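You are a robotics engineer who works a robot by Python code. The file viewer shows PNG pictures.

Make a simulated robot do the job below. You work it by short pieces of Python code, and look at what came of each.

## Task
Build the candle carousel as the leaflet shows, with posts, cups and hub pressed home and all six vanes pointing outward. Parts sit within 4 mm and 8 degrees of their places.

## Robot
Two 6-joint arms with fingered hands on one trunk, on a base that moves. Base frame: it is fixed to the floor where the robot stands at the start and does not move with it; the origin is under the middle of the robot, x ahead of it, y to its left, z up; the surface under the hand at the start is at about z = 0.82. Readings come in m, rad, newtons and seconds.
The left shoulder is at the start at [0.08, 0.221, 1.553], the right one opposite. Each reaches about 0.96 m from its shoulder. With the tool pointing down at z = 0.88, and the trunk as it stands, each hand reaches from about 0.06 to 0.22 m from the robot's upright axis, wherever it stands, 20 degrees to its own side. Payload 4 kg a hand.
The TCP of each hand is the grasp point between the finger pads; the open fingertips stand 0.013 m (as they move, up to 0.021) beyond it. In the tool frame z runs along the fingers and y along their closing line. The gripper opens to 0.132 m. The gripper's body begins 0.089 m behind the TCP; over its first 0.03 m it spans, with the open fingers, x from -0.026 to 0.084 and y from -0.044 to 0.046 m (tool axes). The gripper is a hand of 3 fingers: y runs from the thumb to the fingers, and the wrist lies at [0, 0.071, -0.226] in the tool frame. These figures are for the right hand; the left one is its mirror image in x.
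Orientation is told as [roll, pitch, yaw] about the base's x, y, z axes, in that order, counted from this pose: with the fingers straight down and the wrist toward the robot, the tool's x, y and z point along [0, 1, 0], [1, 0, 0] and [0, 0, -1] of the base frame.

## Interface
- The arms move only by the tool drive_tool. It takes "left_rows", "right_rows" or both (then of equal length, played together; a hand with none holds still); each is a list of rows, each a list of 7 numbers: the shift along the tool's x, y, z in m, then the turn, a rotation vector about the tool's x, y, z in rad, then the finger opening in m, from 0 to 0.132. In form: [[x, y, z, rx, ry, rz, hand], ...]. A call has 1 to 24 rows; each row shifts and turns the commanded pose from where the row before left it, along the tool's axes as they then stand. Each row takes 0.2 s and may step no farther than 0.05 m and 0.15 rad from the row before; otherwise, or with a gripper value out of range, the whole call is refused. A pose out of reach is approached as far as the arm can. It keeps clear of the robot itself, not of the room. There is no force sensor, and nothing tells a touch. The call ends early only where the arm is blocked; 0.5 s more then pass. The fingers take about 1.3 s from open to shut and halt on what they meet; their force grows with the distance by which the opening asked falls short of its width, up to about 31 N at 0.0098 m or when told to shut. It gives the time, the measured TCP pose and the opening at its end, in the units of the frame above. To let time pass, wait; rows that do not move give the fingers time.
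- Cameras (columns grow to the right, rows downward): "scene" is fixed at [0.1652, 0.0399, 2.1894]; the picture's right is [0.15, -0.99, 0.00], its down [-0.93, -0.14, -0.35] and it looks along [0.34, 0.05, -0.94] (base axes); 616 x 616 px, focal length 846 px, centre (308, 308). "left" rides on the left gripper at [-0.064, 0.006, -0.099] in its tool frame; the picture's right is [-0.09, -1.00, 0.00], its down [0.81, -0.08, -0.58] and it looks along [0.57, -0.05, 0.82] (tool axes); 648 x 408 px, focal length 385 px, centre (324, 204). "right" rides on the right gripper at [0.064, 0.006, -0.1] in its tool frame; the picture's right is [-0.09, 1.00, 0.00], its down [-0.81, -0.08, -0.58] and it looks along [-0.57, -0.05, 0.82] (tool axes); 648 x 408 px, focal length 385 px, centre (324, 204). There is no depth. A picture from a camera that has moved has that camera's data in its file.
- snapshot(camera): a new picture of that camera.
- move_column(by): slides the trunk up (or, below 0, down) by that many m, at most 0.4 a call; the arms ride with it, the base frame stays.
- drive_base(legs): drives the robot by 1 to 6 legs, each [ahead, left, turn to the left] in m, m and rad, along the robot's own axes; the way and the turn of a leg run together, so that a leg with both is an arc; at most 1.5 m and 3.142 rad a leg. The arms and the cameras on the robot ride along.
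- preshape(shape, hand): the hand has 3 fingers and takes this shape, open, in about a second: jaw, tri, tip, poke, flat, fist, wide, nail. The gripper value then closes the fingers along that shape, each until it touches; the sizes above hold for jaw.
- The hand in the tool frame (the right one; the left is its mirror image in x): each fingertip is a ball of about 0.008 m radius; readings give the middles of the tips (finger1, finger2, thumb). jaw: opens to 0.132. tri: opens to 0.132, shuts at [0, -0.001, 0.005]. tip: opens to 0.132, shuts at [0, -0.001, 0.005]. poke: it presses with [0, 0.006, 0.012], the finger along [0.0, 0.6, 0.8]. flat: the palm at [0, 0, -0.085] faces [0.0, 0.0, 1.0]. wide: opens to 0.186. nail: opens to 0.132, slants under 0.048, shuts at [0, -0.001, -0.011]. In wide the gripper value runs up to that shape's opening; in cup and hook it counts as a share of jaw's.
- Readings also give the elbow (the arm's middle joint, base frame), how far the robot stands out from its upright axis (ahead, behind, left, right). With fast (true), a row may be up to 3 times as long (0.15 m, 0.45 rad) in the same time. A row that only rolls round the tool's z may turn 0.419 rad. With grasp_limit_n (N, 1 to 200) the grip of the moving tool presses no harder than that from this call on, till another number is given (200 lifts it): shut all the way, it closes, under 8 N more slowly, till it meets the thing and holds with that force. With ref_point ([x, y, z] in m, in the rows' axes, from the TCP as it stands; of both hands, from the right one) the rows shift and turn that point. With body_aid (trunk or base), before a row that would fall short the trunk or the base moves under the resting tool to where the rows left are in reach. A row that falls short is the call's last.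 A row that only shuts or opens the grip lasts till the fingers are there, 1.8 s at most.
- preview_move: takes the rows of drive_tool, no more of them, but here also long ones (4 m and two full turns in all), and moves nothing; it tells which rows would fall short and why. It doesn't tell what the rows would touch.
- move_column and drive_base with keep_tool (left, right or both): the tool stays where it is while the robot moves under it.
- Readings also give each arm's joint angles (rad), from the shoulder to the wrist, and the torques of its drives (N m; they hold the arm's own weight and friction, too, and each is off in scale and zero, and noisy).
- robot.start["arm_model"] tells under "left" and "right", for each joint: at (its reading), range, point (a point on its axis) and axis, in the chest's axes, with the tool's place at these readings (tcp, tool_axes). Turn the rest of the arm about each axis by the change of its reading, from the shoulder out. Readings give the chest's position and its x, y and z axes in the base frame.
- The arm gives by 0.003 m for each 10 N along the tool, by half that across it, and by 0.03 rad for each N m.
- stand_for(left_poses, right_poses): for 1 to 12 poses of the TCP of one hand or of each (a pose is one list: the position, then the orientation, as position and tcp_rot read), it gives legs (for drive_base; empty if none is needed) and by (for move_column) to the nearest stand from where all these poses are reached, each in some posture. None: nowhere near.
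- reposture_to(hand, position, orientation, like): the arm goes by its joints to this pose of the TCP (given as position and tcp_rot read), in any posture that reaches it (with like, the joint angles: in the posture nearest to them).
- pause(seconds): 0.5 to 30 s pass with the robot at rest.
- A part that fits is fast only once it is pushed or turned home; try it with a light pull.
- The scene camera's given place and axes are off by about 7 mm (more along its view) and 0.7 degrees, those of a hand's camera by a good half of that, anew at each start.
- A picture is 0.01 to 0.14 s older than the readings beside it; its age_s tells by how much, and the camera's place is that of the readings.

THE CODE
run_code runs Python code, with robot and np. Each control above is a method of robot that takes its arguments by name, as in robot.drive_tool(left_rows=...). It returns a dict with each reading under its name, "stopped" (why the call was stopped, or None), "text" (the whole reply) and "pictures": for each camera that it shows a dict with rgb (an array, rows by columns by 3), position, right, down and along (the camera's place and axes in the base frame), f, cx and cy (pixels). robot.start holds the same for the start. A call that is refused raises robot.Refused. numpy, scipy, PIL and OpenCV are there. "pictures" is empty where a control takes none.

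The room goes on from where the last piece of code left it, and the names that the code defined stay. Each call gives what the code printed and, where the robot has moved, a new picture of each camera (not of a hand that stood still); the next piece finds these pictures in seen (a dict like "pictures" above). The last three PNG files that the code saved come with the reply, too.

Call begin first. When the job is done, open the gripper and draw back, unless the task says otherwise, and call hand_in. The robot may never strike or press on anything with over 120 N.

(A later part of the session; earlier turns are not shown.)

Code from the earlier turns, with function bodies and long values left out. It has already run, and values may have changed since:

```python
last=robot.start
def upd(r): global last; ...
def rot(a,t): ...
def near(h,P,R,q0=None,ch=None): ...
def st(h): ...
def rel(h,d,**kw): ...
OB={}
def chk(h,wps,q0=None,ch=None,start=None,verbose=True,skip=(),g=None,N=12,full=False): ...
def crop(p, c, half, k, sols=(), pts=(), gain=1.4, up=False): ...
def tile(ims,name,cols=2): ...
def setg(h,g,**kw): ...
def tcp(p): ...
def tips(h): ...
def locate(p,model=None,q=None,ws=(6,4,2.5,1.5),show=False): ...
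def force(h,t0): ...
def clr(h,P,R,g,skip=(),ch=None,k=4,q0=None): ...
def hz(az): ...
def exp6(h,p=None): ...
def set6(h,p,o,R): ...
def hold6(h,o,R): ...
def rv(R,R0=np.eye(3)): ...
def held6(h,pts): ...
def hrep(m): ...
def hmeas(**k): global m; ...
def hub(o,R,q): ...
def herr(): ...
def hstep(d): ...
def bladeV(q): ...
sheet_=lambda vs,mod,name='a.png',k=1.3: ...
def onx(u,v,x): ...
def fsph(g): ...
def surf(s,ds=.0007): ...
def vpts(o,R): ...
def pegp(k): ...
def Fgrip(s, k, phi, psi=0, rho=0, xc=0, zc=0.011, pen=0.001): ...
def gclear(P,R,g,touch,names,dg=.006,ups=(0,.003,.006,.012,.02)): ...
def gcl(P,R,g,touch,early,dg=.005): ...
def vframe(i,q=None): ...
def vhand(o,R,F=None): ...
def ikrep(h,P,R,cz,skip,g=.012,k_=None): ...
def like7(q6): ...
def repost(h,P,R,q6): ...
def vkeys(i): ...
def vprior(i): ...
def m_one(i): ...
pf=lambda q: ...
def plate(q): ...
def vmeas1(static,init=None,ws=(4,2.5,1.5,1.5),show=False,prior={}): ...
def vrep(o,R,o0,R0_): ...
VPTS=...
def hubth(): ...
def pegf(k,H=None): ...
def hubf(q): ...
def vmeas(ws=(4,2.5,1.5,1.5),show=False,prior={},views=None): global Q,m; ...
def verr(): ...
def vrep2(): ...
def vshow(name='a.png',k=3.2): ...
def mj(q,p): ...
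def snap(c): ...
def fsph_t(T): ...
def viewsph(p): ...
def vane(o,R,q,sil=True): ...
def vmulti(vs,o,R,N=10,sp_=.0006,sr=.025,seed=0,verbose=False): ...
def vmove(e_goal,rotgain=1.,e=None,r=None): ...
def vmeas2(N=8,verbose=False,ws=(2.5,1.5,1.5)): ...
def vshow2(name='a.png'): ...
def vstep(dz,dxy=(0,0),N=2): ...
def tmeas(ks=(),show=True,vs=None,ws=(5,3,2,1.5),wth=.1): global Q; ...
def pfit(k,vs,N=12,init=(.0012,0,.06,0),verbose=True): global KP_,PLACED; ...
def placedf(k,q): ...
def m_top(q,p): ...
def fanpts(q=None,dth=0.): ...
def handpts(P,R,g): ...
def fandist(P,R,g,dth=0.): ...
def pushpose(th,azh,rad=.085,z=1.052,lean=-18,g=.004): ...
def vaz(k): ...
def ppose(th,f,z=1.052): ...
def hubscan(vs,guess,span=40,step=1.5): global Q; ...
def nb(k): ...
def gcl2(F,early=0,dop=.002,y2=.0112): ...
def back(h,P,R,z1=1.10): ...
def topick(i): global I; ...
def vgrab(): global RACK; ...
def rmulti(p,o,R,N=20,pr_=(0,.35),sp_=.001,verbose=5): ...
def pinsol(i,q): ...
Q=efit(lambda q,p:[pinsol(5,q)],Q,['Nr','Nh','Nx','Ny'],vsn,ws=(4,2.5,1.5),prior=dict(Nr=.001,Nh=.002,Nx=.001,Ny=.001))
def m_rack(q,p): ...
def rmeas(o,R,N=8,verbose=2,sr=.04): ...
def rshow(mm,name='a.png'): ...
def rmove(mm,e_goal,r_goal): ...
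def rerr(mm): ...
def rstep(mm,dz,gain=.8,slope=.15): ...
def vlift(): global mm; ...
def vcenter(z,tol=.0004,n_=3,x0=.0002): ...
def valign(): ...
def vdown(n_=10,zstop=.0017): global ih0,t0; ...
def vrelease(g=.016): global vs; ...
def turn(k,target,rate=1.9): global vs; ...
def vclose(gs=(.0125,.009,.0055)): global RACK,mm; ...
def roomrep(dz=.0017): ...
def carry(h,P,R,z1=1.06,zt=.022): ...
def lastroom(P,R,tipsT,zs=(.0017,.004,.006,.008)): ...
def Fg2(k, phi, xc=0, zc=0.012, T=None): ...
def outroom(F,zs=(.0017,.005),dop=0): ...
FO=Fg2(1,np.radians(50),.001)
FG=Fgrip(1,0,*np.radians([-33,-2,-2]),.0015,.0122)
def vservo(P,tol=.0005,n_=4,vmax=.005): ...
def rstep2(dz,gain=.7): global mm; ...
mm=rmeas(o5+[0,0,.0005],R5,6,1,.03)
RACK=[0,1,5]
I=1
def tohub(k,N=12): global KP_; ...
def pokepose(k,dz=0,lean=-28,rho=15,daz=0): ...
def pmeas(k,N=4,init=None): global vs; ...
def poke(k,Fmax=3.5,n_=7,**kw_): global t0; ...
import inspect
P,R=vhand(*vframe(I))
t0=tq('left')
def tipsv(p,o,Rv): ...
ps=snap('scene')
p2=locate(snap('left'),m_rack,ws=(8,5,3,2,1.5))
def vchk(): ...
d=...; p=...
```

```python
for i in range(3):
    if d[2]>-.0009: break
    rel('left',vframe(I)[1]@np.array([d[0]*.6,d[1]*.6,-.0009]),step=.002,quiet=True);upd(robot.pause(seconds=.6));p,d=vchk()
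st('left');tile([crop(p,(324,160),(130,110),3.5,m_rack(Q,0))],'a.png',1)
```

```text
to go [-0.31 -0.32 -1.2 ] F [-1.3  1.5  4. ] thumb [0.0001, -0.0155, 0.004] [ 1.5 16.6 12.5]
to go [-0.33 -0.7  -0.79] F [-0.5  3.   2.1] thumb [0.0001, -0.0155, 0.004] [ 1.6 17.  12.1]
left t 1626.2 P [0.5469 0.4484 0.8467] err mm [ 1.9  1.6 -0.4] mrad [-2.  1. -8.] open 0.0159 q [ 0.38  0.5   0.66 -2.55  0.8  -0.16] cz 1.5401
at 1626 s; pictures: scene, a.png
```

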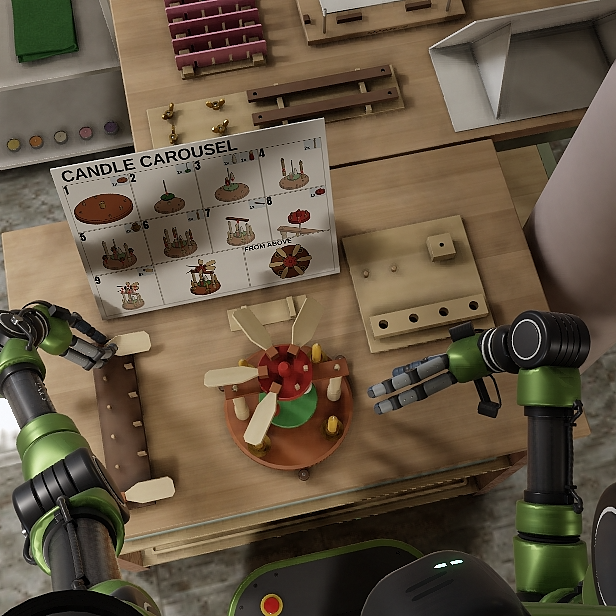

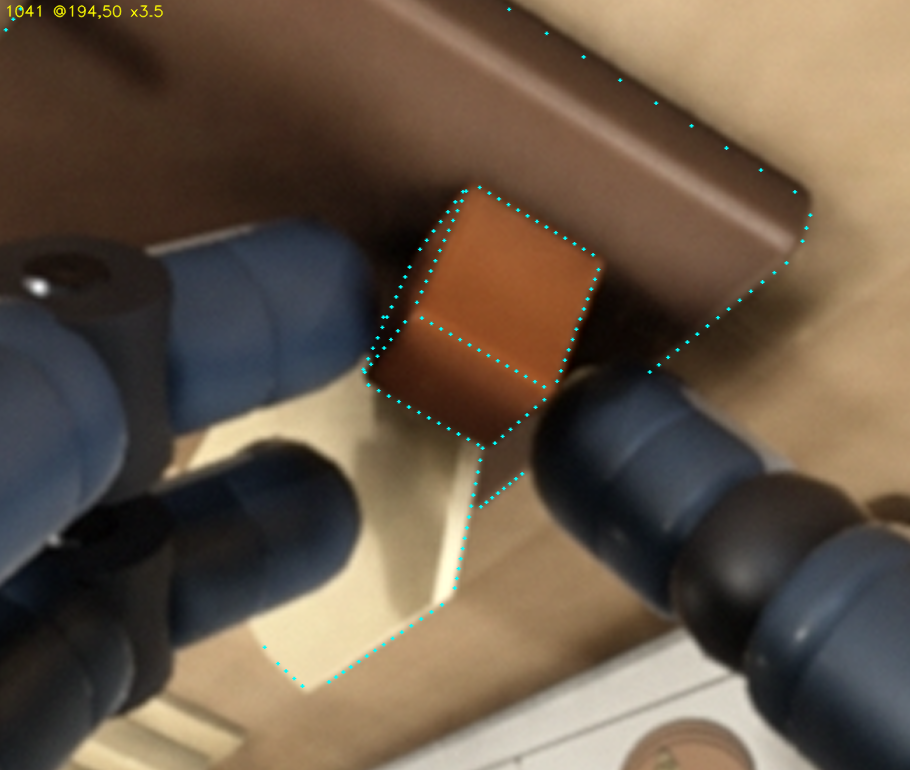

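```python
for g in (.0125,.009,.0055):
    setg('left',g,grasp_limit_n=9);upd(robot.pause(seconds=.5));tips('left')
p,d=vchk();print(tipsv(p,*vframe(I)))
tile([crop(p,(324,160),(130,110),3.5,m_rack(Q,0))],'a.png',1)
```

```text
left open 0.0117 tips [[-11.9, 14.2, 4.5], [11.6, 14.1, 4.9], [-0.3, -12.6, 3.2]]
left open 0.0106 tips [[-12.7, 13.7, 4.9], [11.9, 10.5, 4.0], [0.1, -10.7, 3.2]]
left open 0.0104 tips [[-12.7, 13.7, 4.9], [11.9, 10.5, 4.0], [0.1, -10.7, 3.2]]
to go [0.35 0.1  0.76] F [0.5 1.2 6.4] thumb [0.0001, -0.0107, 0.0032] [ 1.9 11.9 12.5]
[[  0.4 -15.7  12.2]
 [ 18.1  -2.5  23.5]
 [  1.9  11.9  12.5]]
at 1630 s; pictures: scene, left, a.png
```

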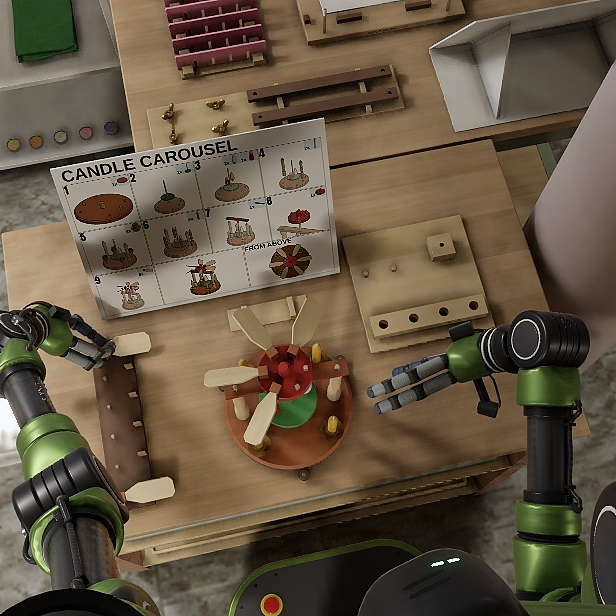

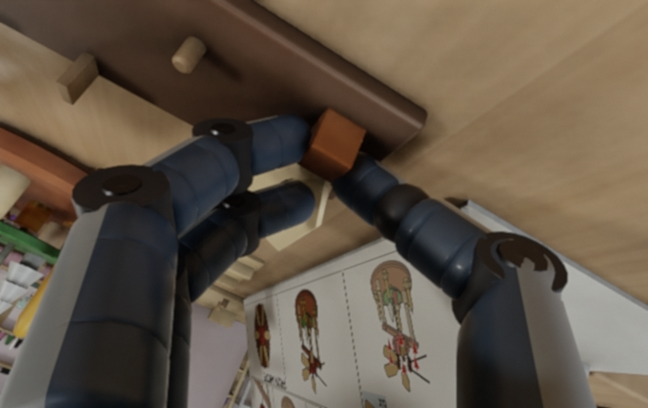

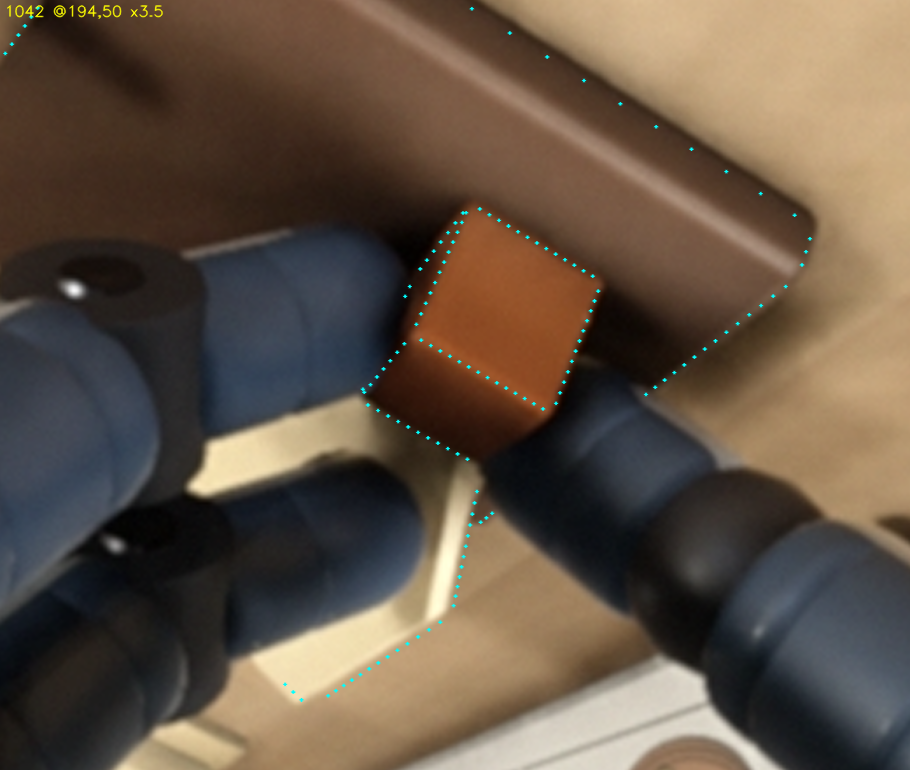

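```python
RACK=[i for i in RACK if i!=I];ov_,Rv0=vframe(I)
o,R_=rmulti(p,*vframe(I),N=8,pr_=(-.02,.04),sp_=.0005,verbose=3);set6('left',p,o,R_)
def rm1(N=6,pr_=(-.04,.08),sp_=.0005,verbose=1):
    global mm
    p=locate(snap('left'),m_rack,ws=(8,5,3,2,1.5));o,R=rmulti(p,*exp6('left',p),N=N,pr_=pr_,sp_=sp_,verbose=verbose);set6('left',p,o,R);mm=(o,R,[p]);return p
for dz in(.003,.003,.004,.004,.008):
    rel('left',[0,0,dz],step=.003,quiet=True);p=rm1()
    if rerr(mm)[1][1]>.2: break
tips('left');ps=snap('scene')
tile([crop(p,(324,160),(100,90),4,m_rack(Q,0)+vane(mm[0],mm[1],Q)),crop(ps,mm[0]+mm[1][:,0]*.03,(50,45),8,[])],'a.png',2)
```

```text
0.63 [-1.2 -0.3  1. ] [ -3.   7. -17.] tip z 0.8272
0.624 [-1.2 -0.2  0.9] [  1.  14. -13.] tip z 0.8267
0.624 [-1.1 -0.2  0.8] [  0.  13. -13.] tip z 0.8266
0.624 [ 0.2 -2.4  0.9] [ -4.   8. -24.] tip z 0.8271
0.752 [-2.  -0.6  4.5] [ 30.  80. -70.] tip z 0.8245
0.74 [-2.3 -0.8  8.1] [ 79. 124. -59.] tip z 0.8239
0.685 [-2.9 -2.7 13.8] [-63. 134. -71.] tip z 0.8312
0.694 [-3.1 -2.9 21.2] [-38. 142. -59.] tip z 0.8376
left open 0.007 tips [[-11.7, 12.8, 4.7], [11.9, 9.8, 3.9], [-0.4, -12.3, 4.1]]
at 1635 s; pictures: scene, left, a.png
```

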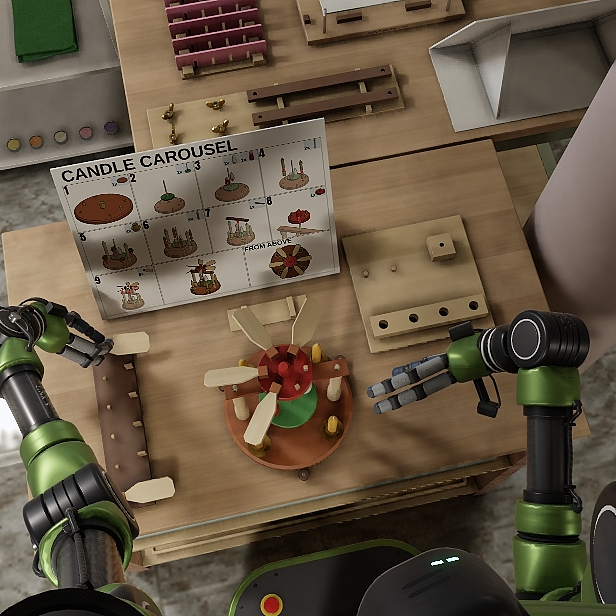

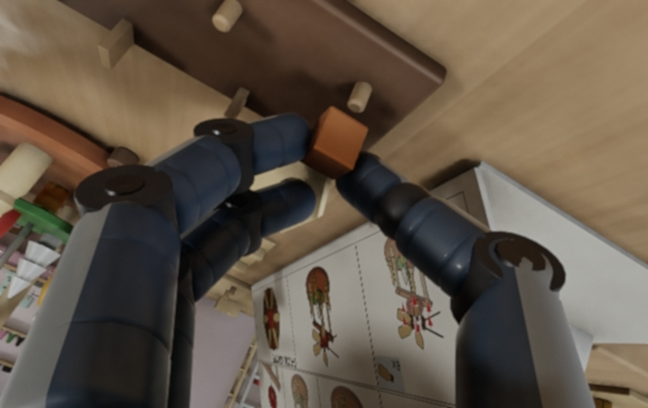

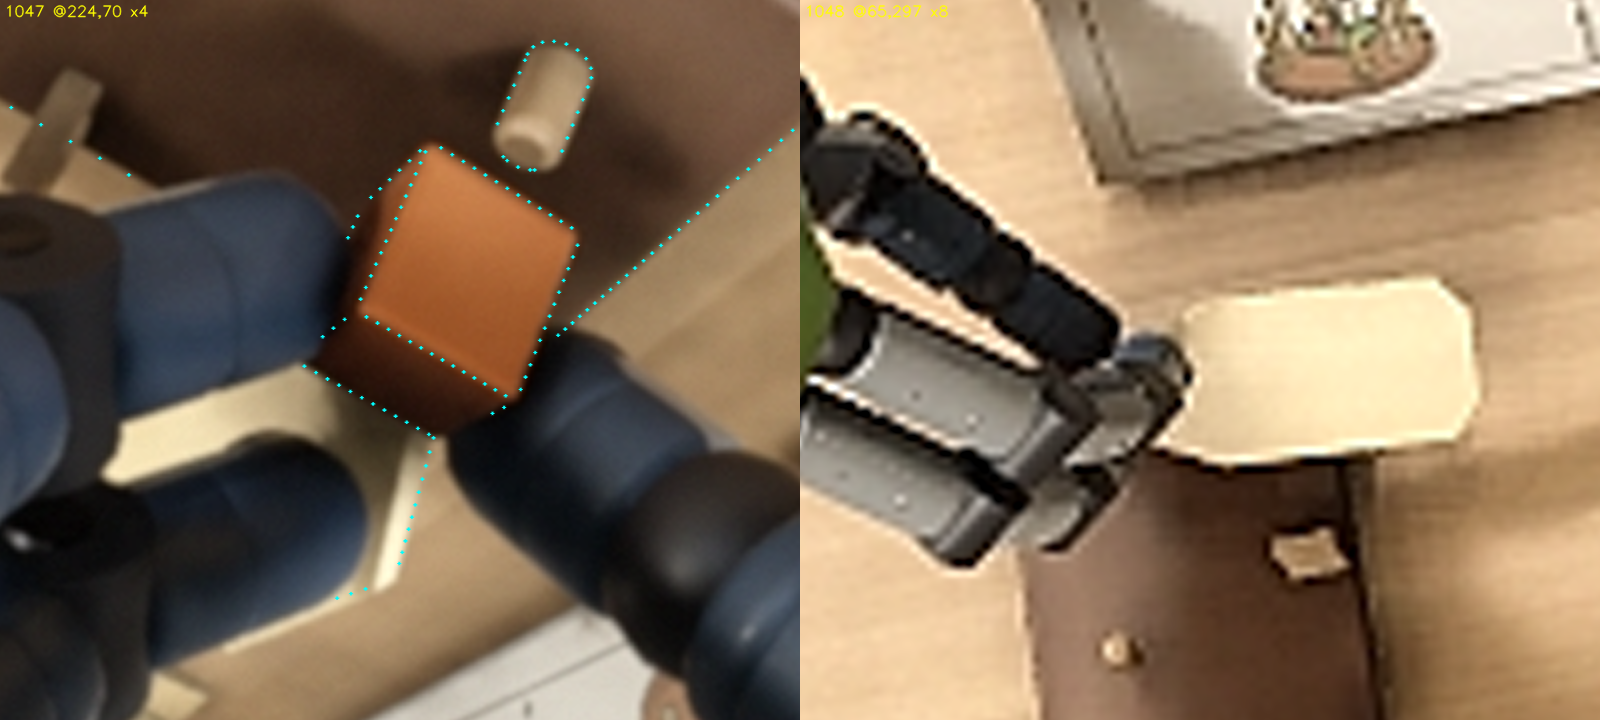

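```python
rel('left',[0,0,.015],step=.005,quiet=True);upd(robot.pause(seconds=1.));p=rm1(8,verbose=3);tips('left')
o,R_=mm[:2]
# plan the carry without moving
KP_=0;held6('left',VPTS);ob0=OB.pop('vane0',None);og,Rg=pegf(0,hubf(Q));Ph,Rh=hold6('left',og+[0,0,.036],Rg);W=carry('left',Ph,Rh)
print(chk('left',W[:-1],verbose=False,full=True,N=3));roomrep()
print(Rv0.T@(o-ov_),Rv0.T@rv(R_,Rv0))
```

```text
0.651 [-3.9 -3.  35.8] [-39. 142. -65.] tip z 0.8522
0.651 [-3.7 -3.  35.6] [-46. 145. -68.] tip z 0.8519
0.65 [-3.7 -3.  35.6] [-41. 141. -66.] tip z 0.8522
left open 0.0072 tips [[-11.7, 12.8, 4.7], [11.9, 9.8, 3.9], [-0.4, -12.3, 4.1]]
(0.13170705474713928, (0.029, 'fan'), np.float64(0.256046711411965))
room mm: f1 1.9 f2 25.7 thumb 9.6 body 27.0
[-0.0039 -0.003   0.0358] [-0.0385  0.1421 -0.0652]
at 1637 s; pictures: scene, left
```

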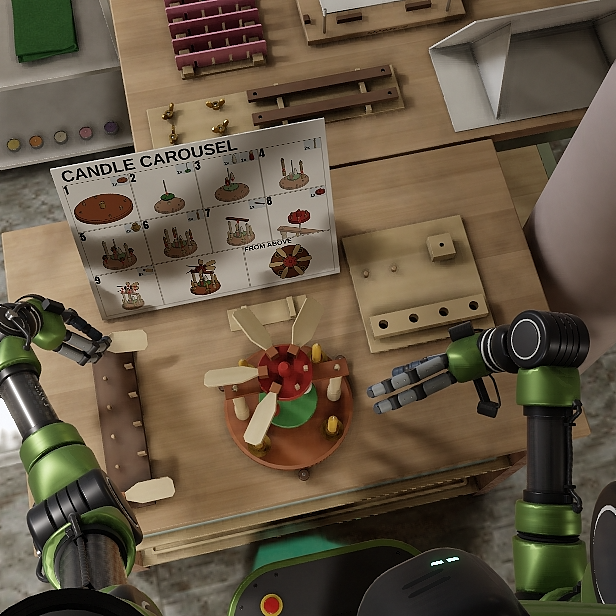

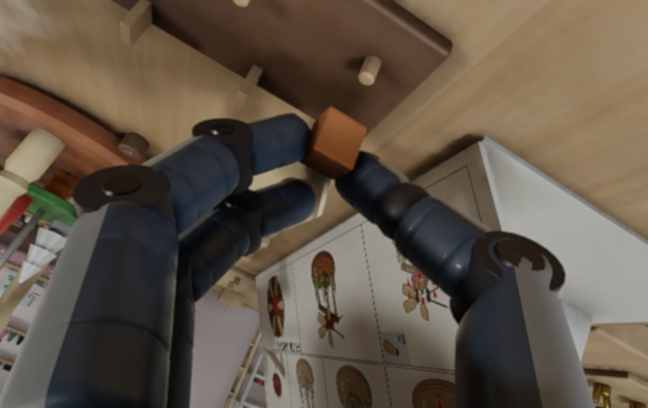

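```python
tohub(0);roomrep();vshow2()
```

```text
peg az -134.48853701744318
(0.13170705474713928, (0.029, 'fan'), np.float64(0.256046711411965))
left t 1645.6 P [0.4694 0.0998 1.0888] err mm [-2.7  0.8 -0.5] mrad [-6.  6. -4.] open 0.0059 q [-0.23  0.16  1.82 -2.43  1.78  0.  ] cz 1.5405
[0.59  0.528] [ 1.73 -2.63 36.48] [28. 49. 23.]
[0.591 0.526] [ 1.74 -2.62 36.49] [28. 50. 23.]
[0.565 0.448] [ 1.86 -2.83 36.42] [ 41.  50. -36.]
[0.607 0.257] [ 3.61 -2.43 35.78] [ 41. -41. -18.]
[0.605 0.234] [ 3.1  -2.41 35.96] [ 51. -26.  -7.]
[0.586 0.243] [ 3.47 -2.42 35.86] [ 41. -51.  -7.]
[0.597 0.23 ] [ 2.76 -2.45 36.01] [26.  6. 19.]
[0.578 0.248] [ 2.82 -2.35 35.95] [33. 10. 22.]
[0.57  0.253] [ 2.87 -2.31 35.92] [37. 11. 22.]
[0.602 0.205] [ 2.9  -2.46 35.96] [24.  1. 16.]
[0.585 0.199] [ 3.48 -2.39 35.77] [ 23. -22.   8.]
[0.526 0.224] [ 3.82 -2.15 35.81] [ 41. -78.  27.]
vane-peg mm [ 1.88 -2.47 36.45] rot mrad [26. 50. 28.] | hub [0.7 2.3 0.3] th -134.9 | in hand [-14.8  -4.7  11.4]
room mm: f1 1.1 f2 24.6 thumb 7.6 body 21.2
at 1646 s; pictures: scene, left, a.png
```

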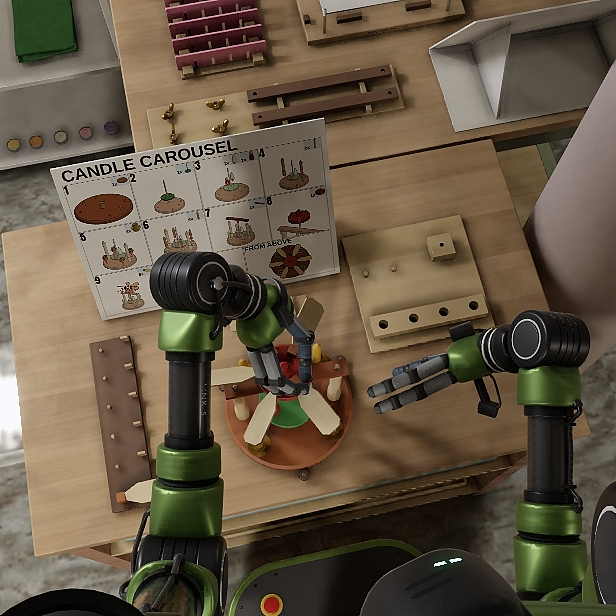

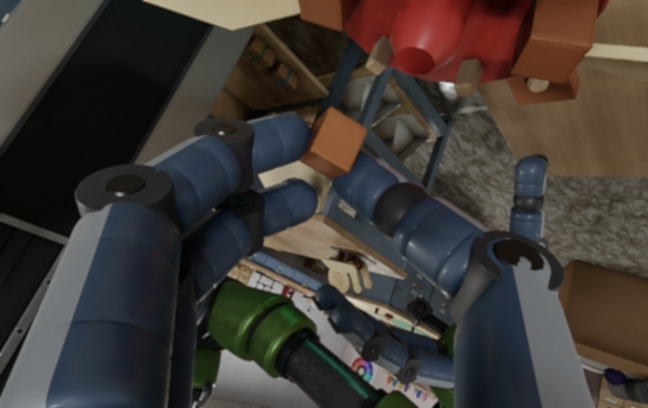

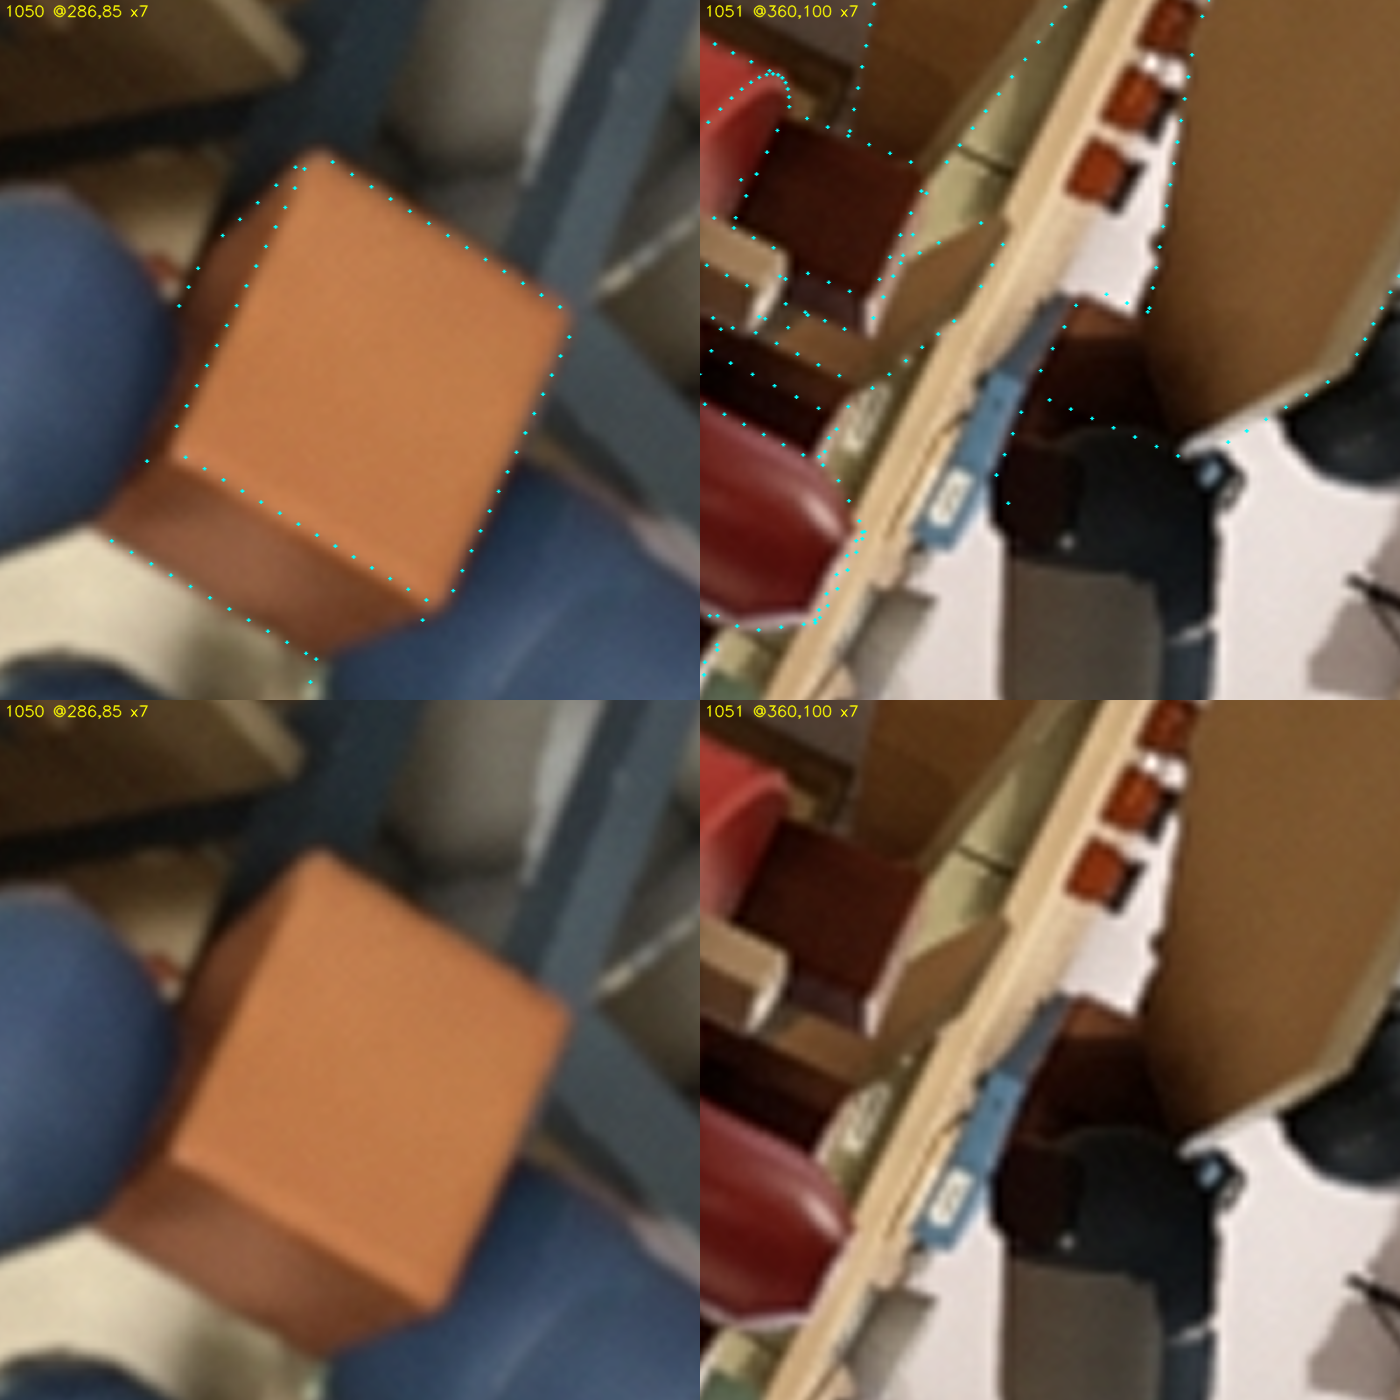

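```python
valign();roomrep();vshow2()
```

```text
vane-peg mm [-0.69  0.04 18.18] rot mrad [16. 31. 32.] | hub [0.7 1.6 0.3] th -135.1 | in hand [-14.1  -4.9  12.1]
vane-peg mm [-0.22 -0.36 14.89] rot mrad [ 6. 15. 17.] | hub [0.8 1.5 0. ] th -135.1 | in hand [-14.5  -4.9  11.5]
vane-peg mm [-0.14 -0.32 14.32] rot mrad [ 8. 12. 15.] | hub [0.8 1.3 0.1] th -135.1 | in hand [-14.6  -4.9  11.3]
vane-peg mm [ 0.34  0.54 13.67] rot mrad [ 5. 15. 14.] | hub [0.7 1.3 0.1] th -135.0 | in hand [-14.6  -4.9  11.4]
vane-peg mm [ 0.38 -0.25 13.99] rot mrad [ 7. 15. 16.] | hub [0.7 1.2 0.1] th -135.0 | in hand [-14.7  -4.9  11.3]
room mm: f1 1.0 f2 24.4 thumb 7.5 body 19.2
at 1650 s; pictures: scene, left, a.png
```

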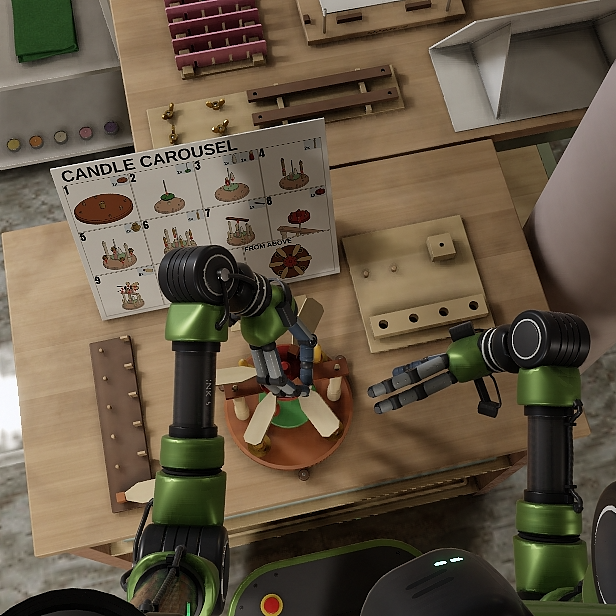

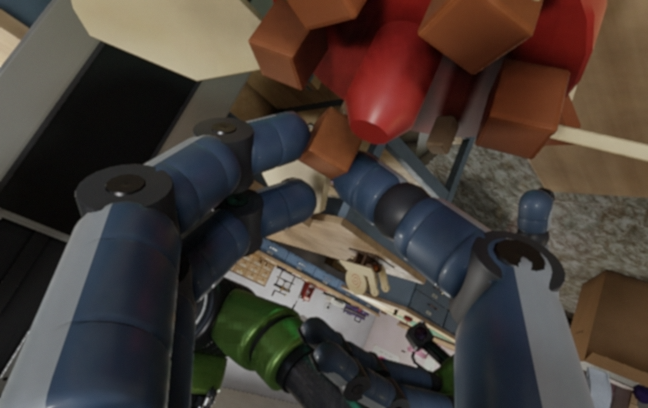

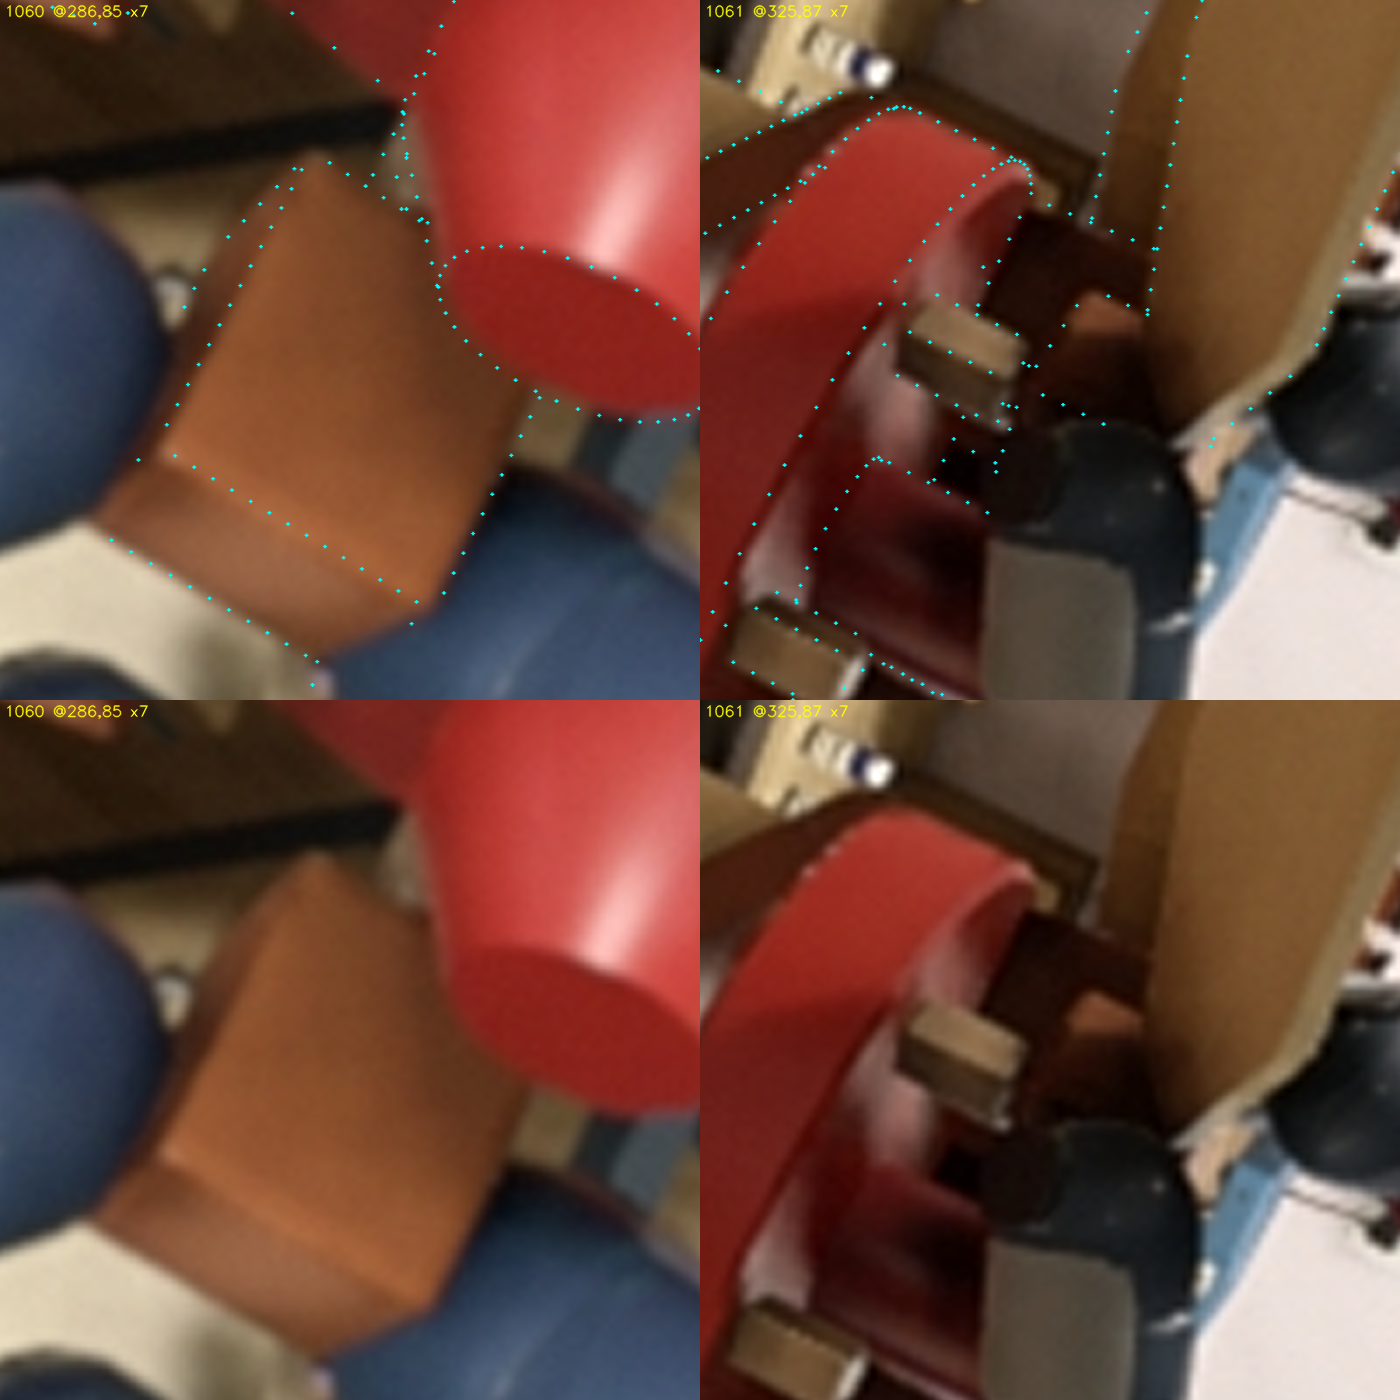

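```python
vdown(11);vshow2()
```

```text
vane-peg mm [ 0.51 -0.11 12.05] rot mrad [ 6. 14. 13.] | hub [0.8 1.2 0.1] th -135.0 | in hand [-14.6  -4.9  11.4]
     slip mm [ 0.21  0.07 -0.05] mrad [-1.  1. -2.] F [ 1.9 -1.2 -0.9]
vane-peg mm [ 0.17  0.25 10.64] rot mrad [-5. 15. -4.] | hub [0.8 1.2 0. ] th -135.0 | in hand [-14.6  -5.   11.3]
     slip mm [ 0.05  0.16 -0.01] mrad [-12.   0. -19.] F [ 0.8 -1.  -1.2]
vane-peg mm [0.43 0.15 8.7 ] rot mrad [ 2. 25.  0.] | hub [0.3 1.1 0.2] th -135.0 | in hand [-14.4  -5.2  11.6]
     slip mm [ 0.34  0.41 -0.13] mrad [ -1.   8. -14.] F [ 0.5 -0.9 -0.6]
vane-peg mm [0.2  0.69 7.15] rot mrad [-1. 27.  2.] | hub [0.7 1.1 0.3] th -135.1 | in hand [-14.2  -5.4  11.8]
     slip mm [ 0.55  0.66 -0.27] mrad [ -6.   8. -13.] F [ 2.3 -1.4 -0.8]
vane-peg mm [0.19 0.66 4.82] rot mrad [ 1. 21.  2.] | hub [0.8 1.5 0.3] th -135.1 | in hand [-14.1  -5.4  11.9]
     slip mm [ 0.72  0.65 -0.32] mrad [ -5.   2. -12.] F [ 1.8 -0.8 -0.7]
vane-peg mm [0.12 0.69 3.19] rot mrad [-0.  8.  2.] | hub [0.8 1.4 0.3] th -135.0 | in hand [-14.1  -5.3  11.9]
     slip mm [ 0.71  0.59 -0.28] mrad [ -6. -12. -12.] F [ 0.7 -1.4 -1.4]
vane-peg mm [-0.32  0.17  2.37] rot mrad [ 3. 12. -4.] | hub [0.7 1.4 0.2] th -135.0 | in hand [-14.4  -5.3  11.4]
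     slip mm [ 0.2   0.52 -0.1 ] mrad [ -3.  -7. -19.] F [-0.4  0.9 -2.3]
vane-peg mm [-0.28  0.53  2.12] rot mrad [29. 19. 14.] | hub [0.1 1.4 0.1] th -135.3 | in hand [-14.3  -4.9  11.2]
     slip mm [0.22 0.27 0.25] mrad [20.  0. -5.] F [-0.5  0.8 -6.3]
stop
at 1655 s; pictures: scene, left, a.png
```

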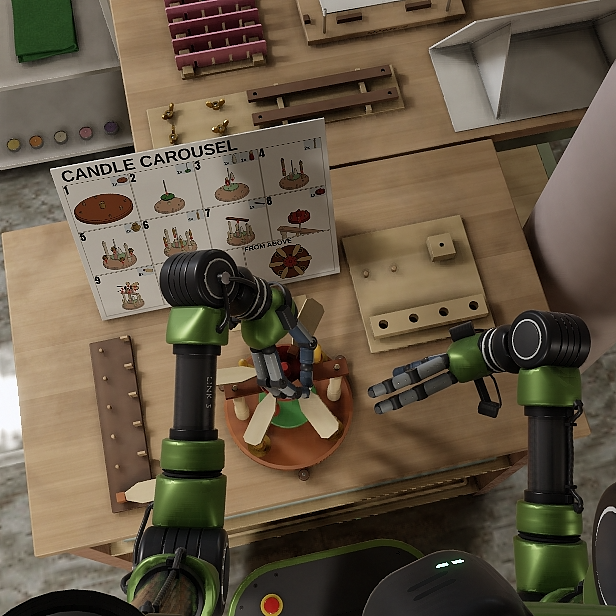

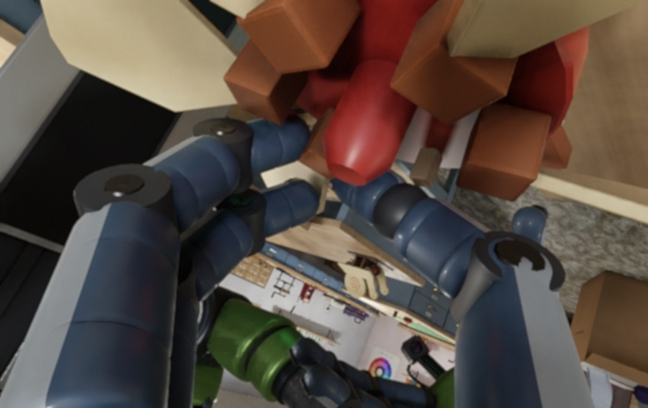

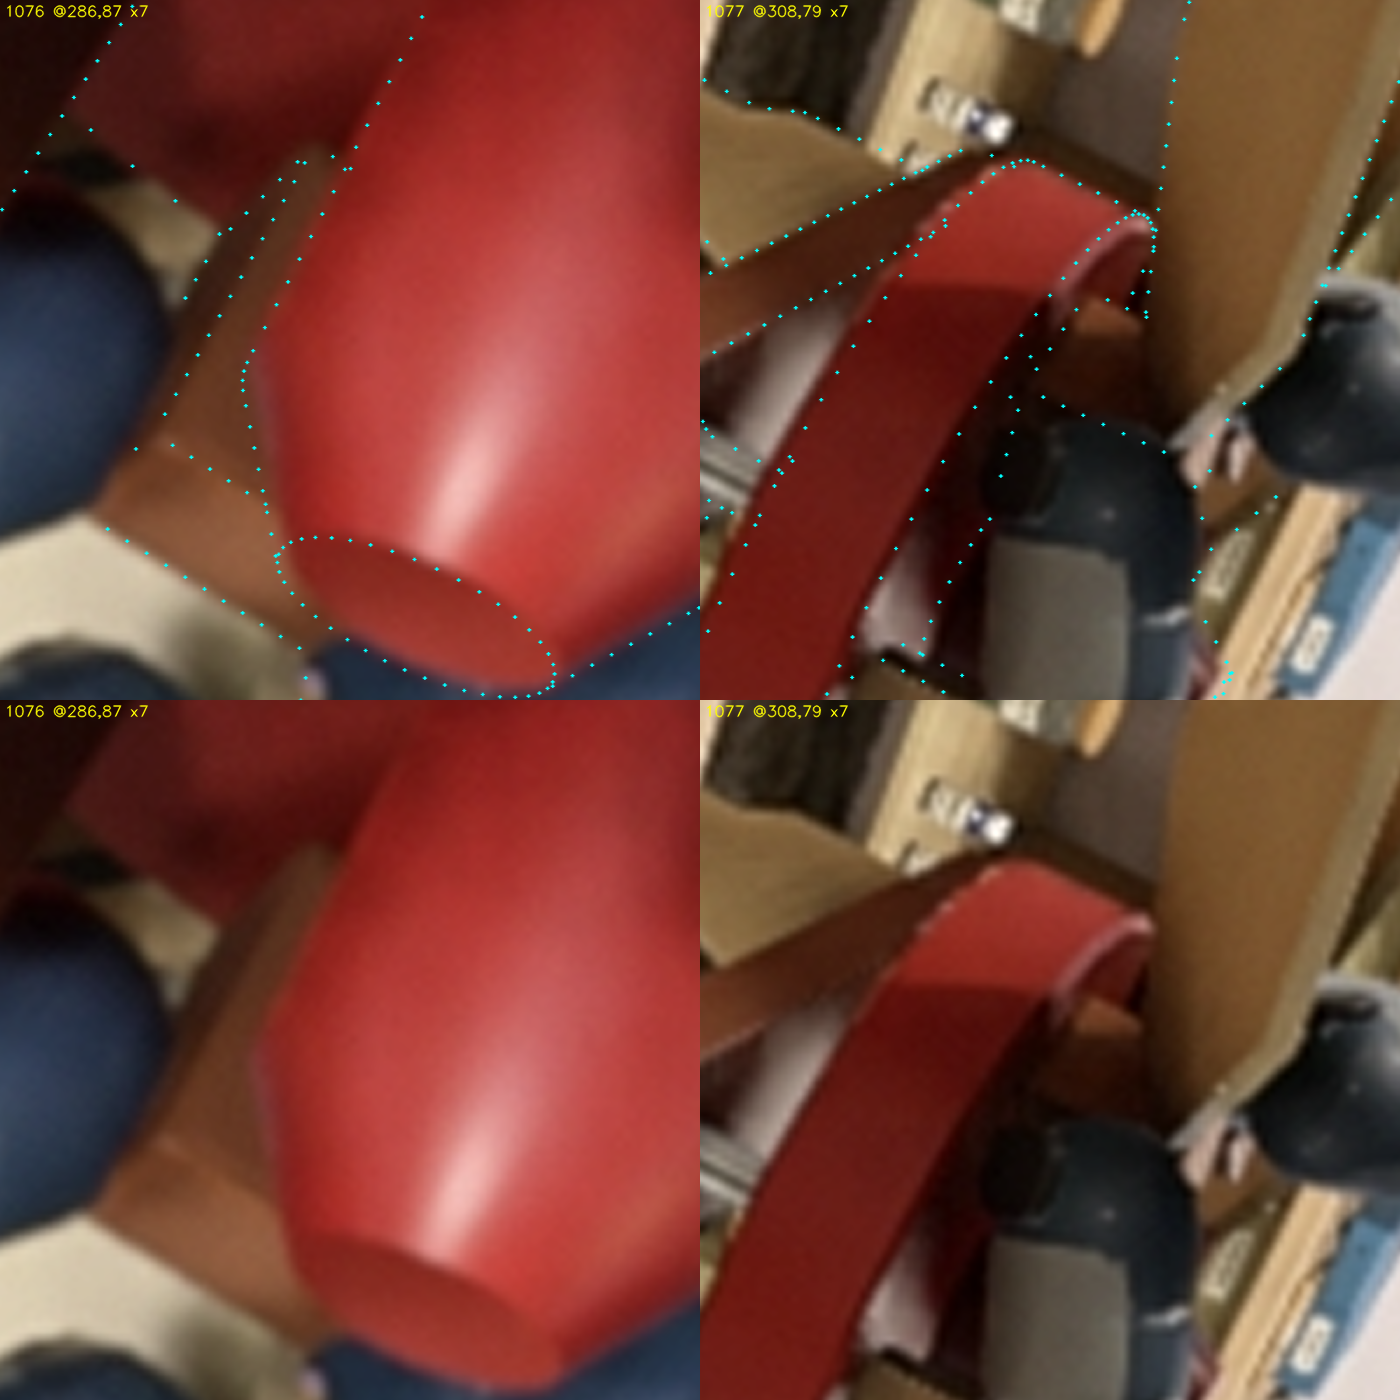

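```python
vrelease()
```

```text
left open 0.016 tips [[-11.8, 17.5, 5.9], [12.3, 13.2, 4.1], [0.0, -15.9, 3.2]]
scan [[0.32, -135.31], [0.31, -134.31], [0.29, -130.31]]
vane 0 mm [-0.65  0.39  2.21] deg [ 2.7  4.8 -0.1]
hub th -134.3279757060404
at 1659 s; pictures: scene, left, a.png
```

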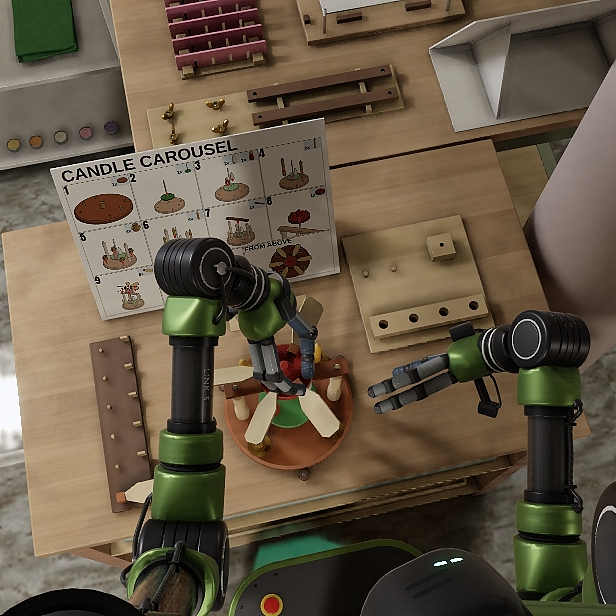

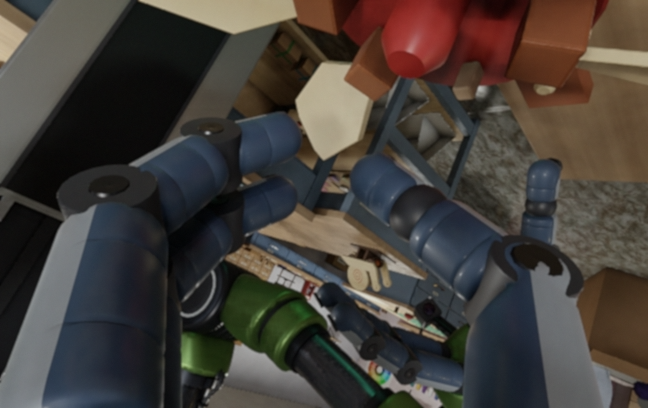

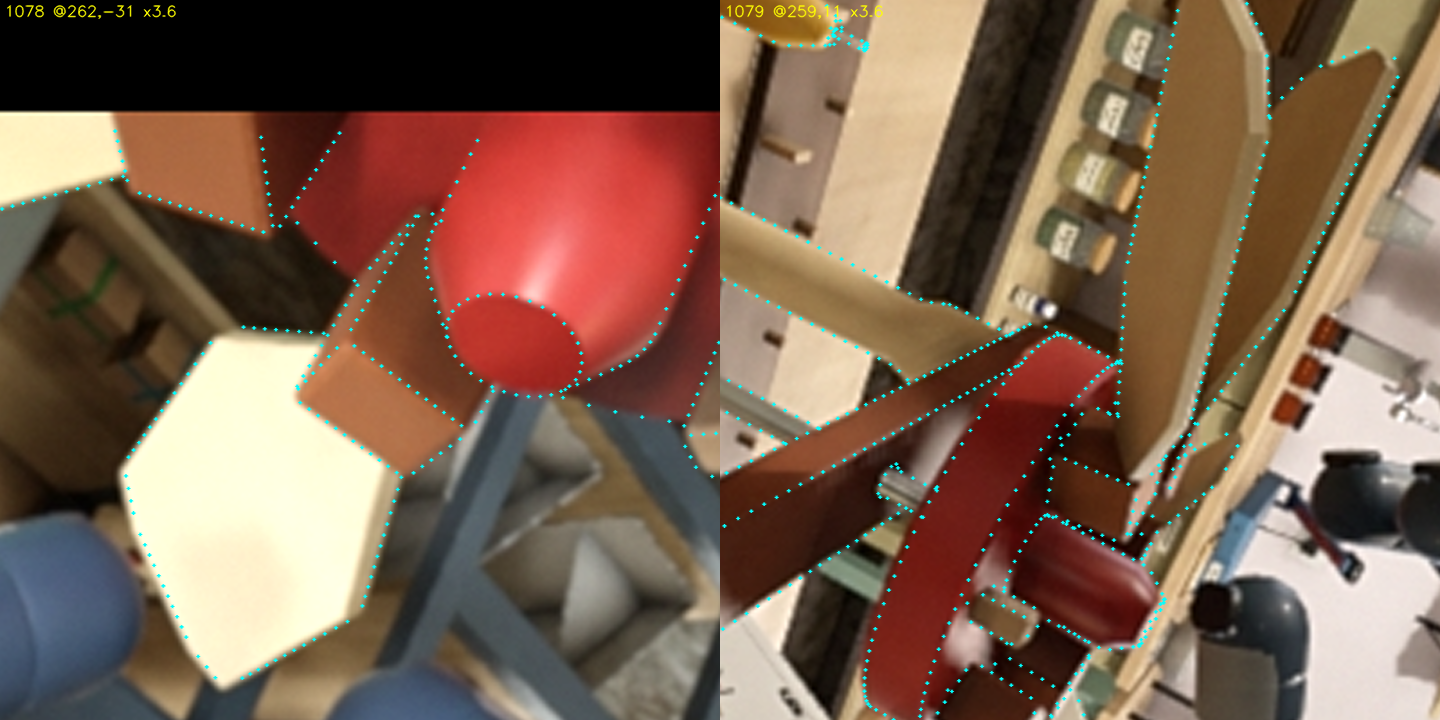

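```python
Q['V0x']=Q['V0y']=0.
print(FO);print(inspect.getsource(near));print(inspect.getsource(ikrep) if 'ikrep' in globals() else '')
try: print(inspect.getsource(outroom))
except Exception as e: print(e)
print(np.round(np.array(last['left_joint angles']),2),np.round(np.array(last['right_joint angles']),2))
print([ (j['range']) for j in robot.start['arm_model']['left']['joints']] if 'joints' in robot.start['arm_model']['left'] else robot.start['arm_model']['left'])
qpk=np.array([-0.26,-0.34,1.67,2.4,0.99,-0.11]);qpl=np.array([-0.96,-0.11,1.98,2.66,1.32,-0.62])
hc=np.array([Q['wx'],Q['wy'],1.036])
for az in (-74,-85,-95,-100,-110,-120,-130):
    o=hc+hz(az)*.03;Rv=rot([0,0,1],np.radians(az));P,R=vhand(o,Rv,FO)
    print(az,clr('left',P,R,.008,skip=('fan','hubtop','knob'),q0=qpl,k=3),clr('left',P+[0,0,.05],R,.008,skip=('fan','hubtop','knob'),q0=qpl,k=1)[:2])
P,R=vhand(*vframe(5),FO);print('pick',clr('left',P,R,.016,skip=('vane5',),q0=qpk,k=4))
```

```text
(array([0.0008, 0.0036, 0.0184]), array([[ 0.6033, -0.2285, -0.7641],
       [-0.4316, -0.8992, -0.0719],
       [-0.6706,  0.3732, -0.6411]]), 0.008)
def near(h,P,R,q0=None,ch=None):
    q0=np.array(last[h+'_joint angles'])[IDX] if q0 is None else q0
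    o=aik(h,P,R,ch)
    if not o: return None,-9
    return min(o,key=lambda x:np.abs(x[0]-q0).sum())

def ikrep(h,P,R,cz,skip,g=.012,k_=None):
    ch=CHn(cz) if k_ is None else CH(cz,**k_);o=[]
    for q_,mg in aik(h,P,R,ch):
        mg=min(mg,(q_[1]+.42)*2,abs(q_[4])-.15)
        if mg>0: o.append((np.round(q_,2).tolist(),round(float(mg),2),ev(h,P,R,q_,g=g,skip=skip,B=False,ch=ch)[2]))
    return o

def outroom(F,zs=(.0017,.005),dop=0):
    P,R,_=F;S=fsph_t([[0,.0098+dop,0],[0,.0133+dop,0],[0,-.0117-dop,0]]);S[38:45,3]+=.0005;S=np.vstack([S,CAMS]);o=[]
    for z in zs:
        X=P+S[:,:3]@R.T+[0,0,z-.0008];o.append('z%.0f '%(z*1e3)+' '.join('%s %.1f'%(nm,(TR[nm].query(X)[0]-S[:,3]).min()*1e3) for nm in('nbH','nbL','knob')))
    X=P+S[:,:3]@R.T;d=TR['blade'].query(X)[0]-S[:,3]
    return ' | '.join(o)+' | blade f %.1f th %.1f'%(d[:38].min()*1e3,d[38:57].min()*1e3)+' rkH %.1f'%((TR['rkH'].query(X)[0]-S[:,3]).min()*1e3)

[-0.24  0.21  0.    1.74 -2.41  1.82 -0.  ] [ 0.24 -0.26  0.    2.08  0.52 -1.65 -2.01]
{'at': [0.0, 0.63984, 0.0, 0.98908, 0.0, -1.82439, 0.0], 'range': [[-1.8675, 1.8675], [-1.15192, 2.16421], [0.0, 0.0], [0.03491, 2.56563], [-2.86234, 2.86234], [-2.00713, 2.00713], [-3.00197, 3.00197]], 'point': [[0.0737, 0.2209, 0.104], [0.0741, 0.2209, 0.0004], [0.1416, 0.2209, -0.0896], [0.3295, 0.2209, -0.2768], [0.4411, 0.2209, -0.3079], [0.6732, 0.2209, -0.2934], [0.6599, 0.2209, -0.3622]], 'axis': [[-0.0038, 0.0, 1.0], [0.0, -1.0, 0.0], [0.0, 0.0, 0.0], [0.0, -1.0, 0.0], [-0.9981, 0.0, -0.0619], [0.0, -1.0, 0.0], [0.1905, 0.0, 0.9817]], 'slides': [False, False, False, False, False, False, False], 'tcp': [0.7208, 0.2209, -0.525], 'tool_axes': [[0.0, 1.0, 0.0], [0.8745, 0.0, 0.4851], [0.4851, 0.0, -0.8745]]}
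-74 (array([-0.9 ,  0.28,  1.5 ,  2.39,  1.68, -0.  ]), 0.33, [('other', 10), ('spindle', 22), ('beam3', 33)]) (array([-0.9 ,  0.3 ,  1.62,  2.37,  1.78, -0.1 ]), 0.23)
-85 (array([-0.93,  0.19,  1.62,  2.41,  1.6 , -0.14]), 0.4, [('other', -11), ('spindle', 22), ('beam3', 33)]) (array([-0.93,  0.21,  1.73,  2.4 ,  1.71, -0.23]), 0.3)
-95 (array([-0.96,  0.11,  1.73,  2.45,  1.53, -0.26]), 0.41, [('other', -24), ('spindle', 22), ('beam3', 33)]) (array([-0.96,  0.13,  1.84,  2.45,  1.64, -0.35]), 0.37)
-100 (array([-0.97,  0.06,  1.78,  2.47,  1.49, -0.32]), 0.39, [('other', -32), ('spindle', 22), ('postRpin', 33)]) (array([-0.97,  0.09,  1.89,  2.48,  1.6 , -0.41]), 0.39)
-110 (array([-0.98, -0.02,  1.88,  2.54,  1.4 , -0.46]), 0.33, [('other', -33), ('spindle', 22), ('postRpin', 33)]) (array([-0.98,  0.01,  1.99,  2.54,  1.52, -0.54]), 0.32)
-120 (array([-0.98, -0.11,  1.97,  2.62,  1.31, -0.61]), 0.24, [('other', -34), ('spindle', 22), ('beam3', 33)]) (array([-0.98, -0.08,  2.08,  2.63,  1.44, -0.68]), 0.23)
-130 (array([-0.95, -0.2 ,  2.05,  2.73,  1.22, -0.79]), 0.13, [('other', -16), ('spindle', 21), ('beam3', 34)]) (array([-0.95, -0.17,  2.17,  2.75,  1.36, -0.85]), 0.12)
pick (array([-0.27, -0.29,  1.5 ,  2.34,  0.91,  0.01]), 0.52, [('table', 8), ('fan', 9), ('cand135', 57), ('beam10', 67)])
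at 1659 s; pictures: none, as the robot has not moved
```

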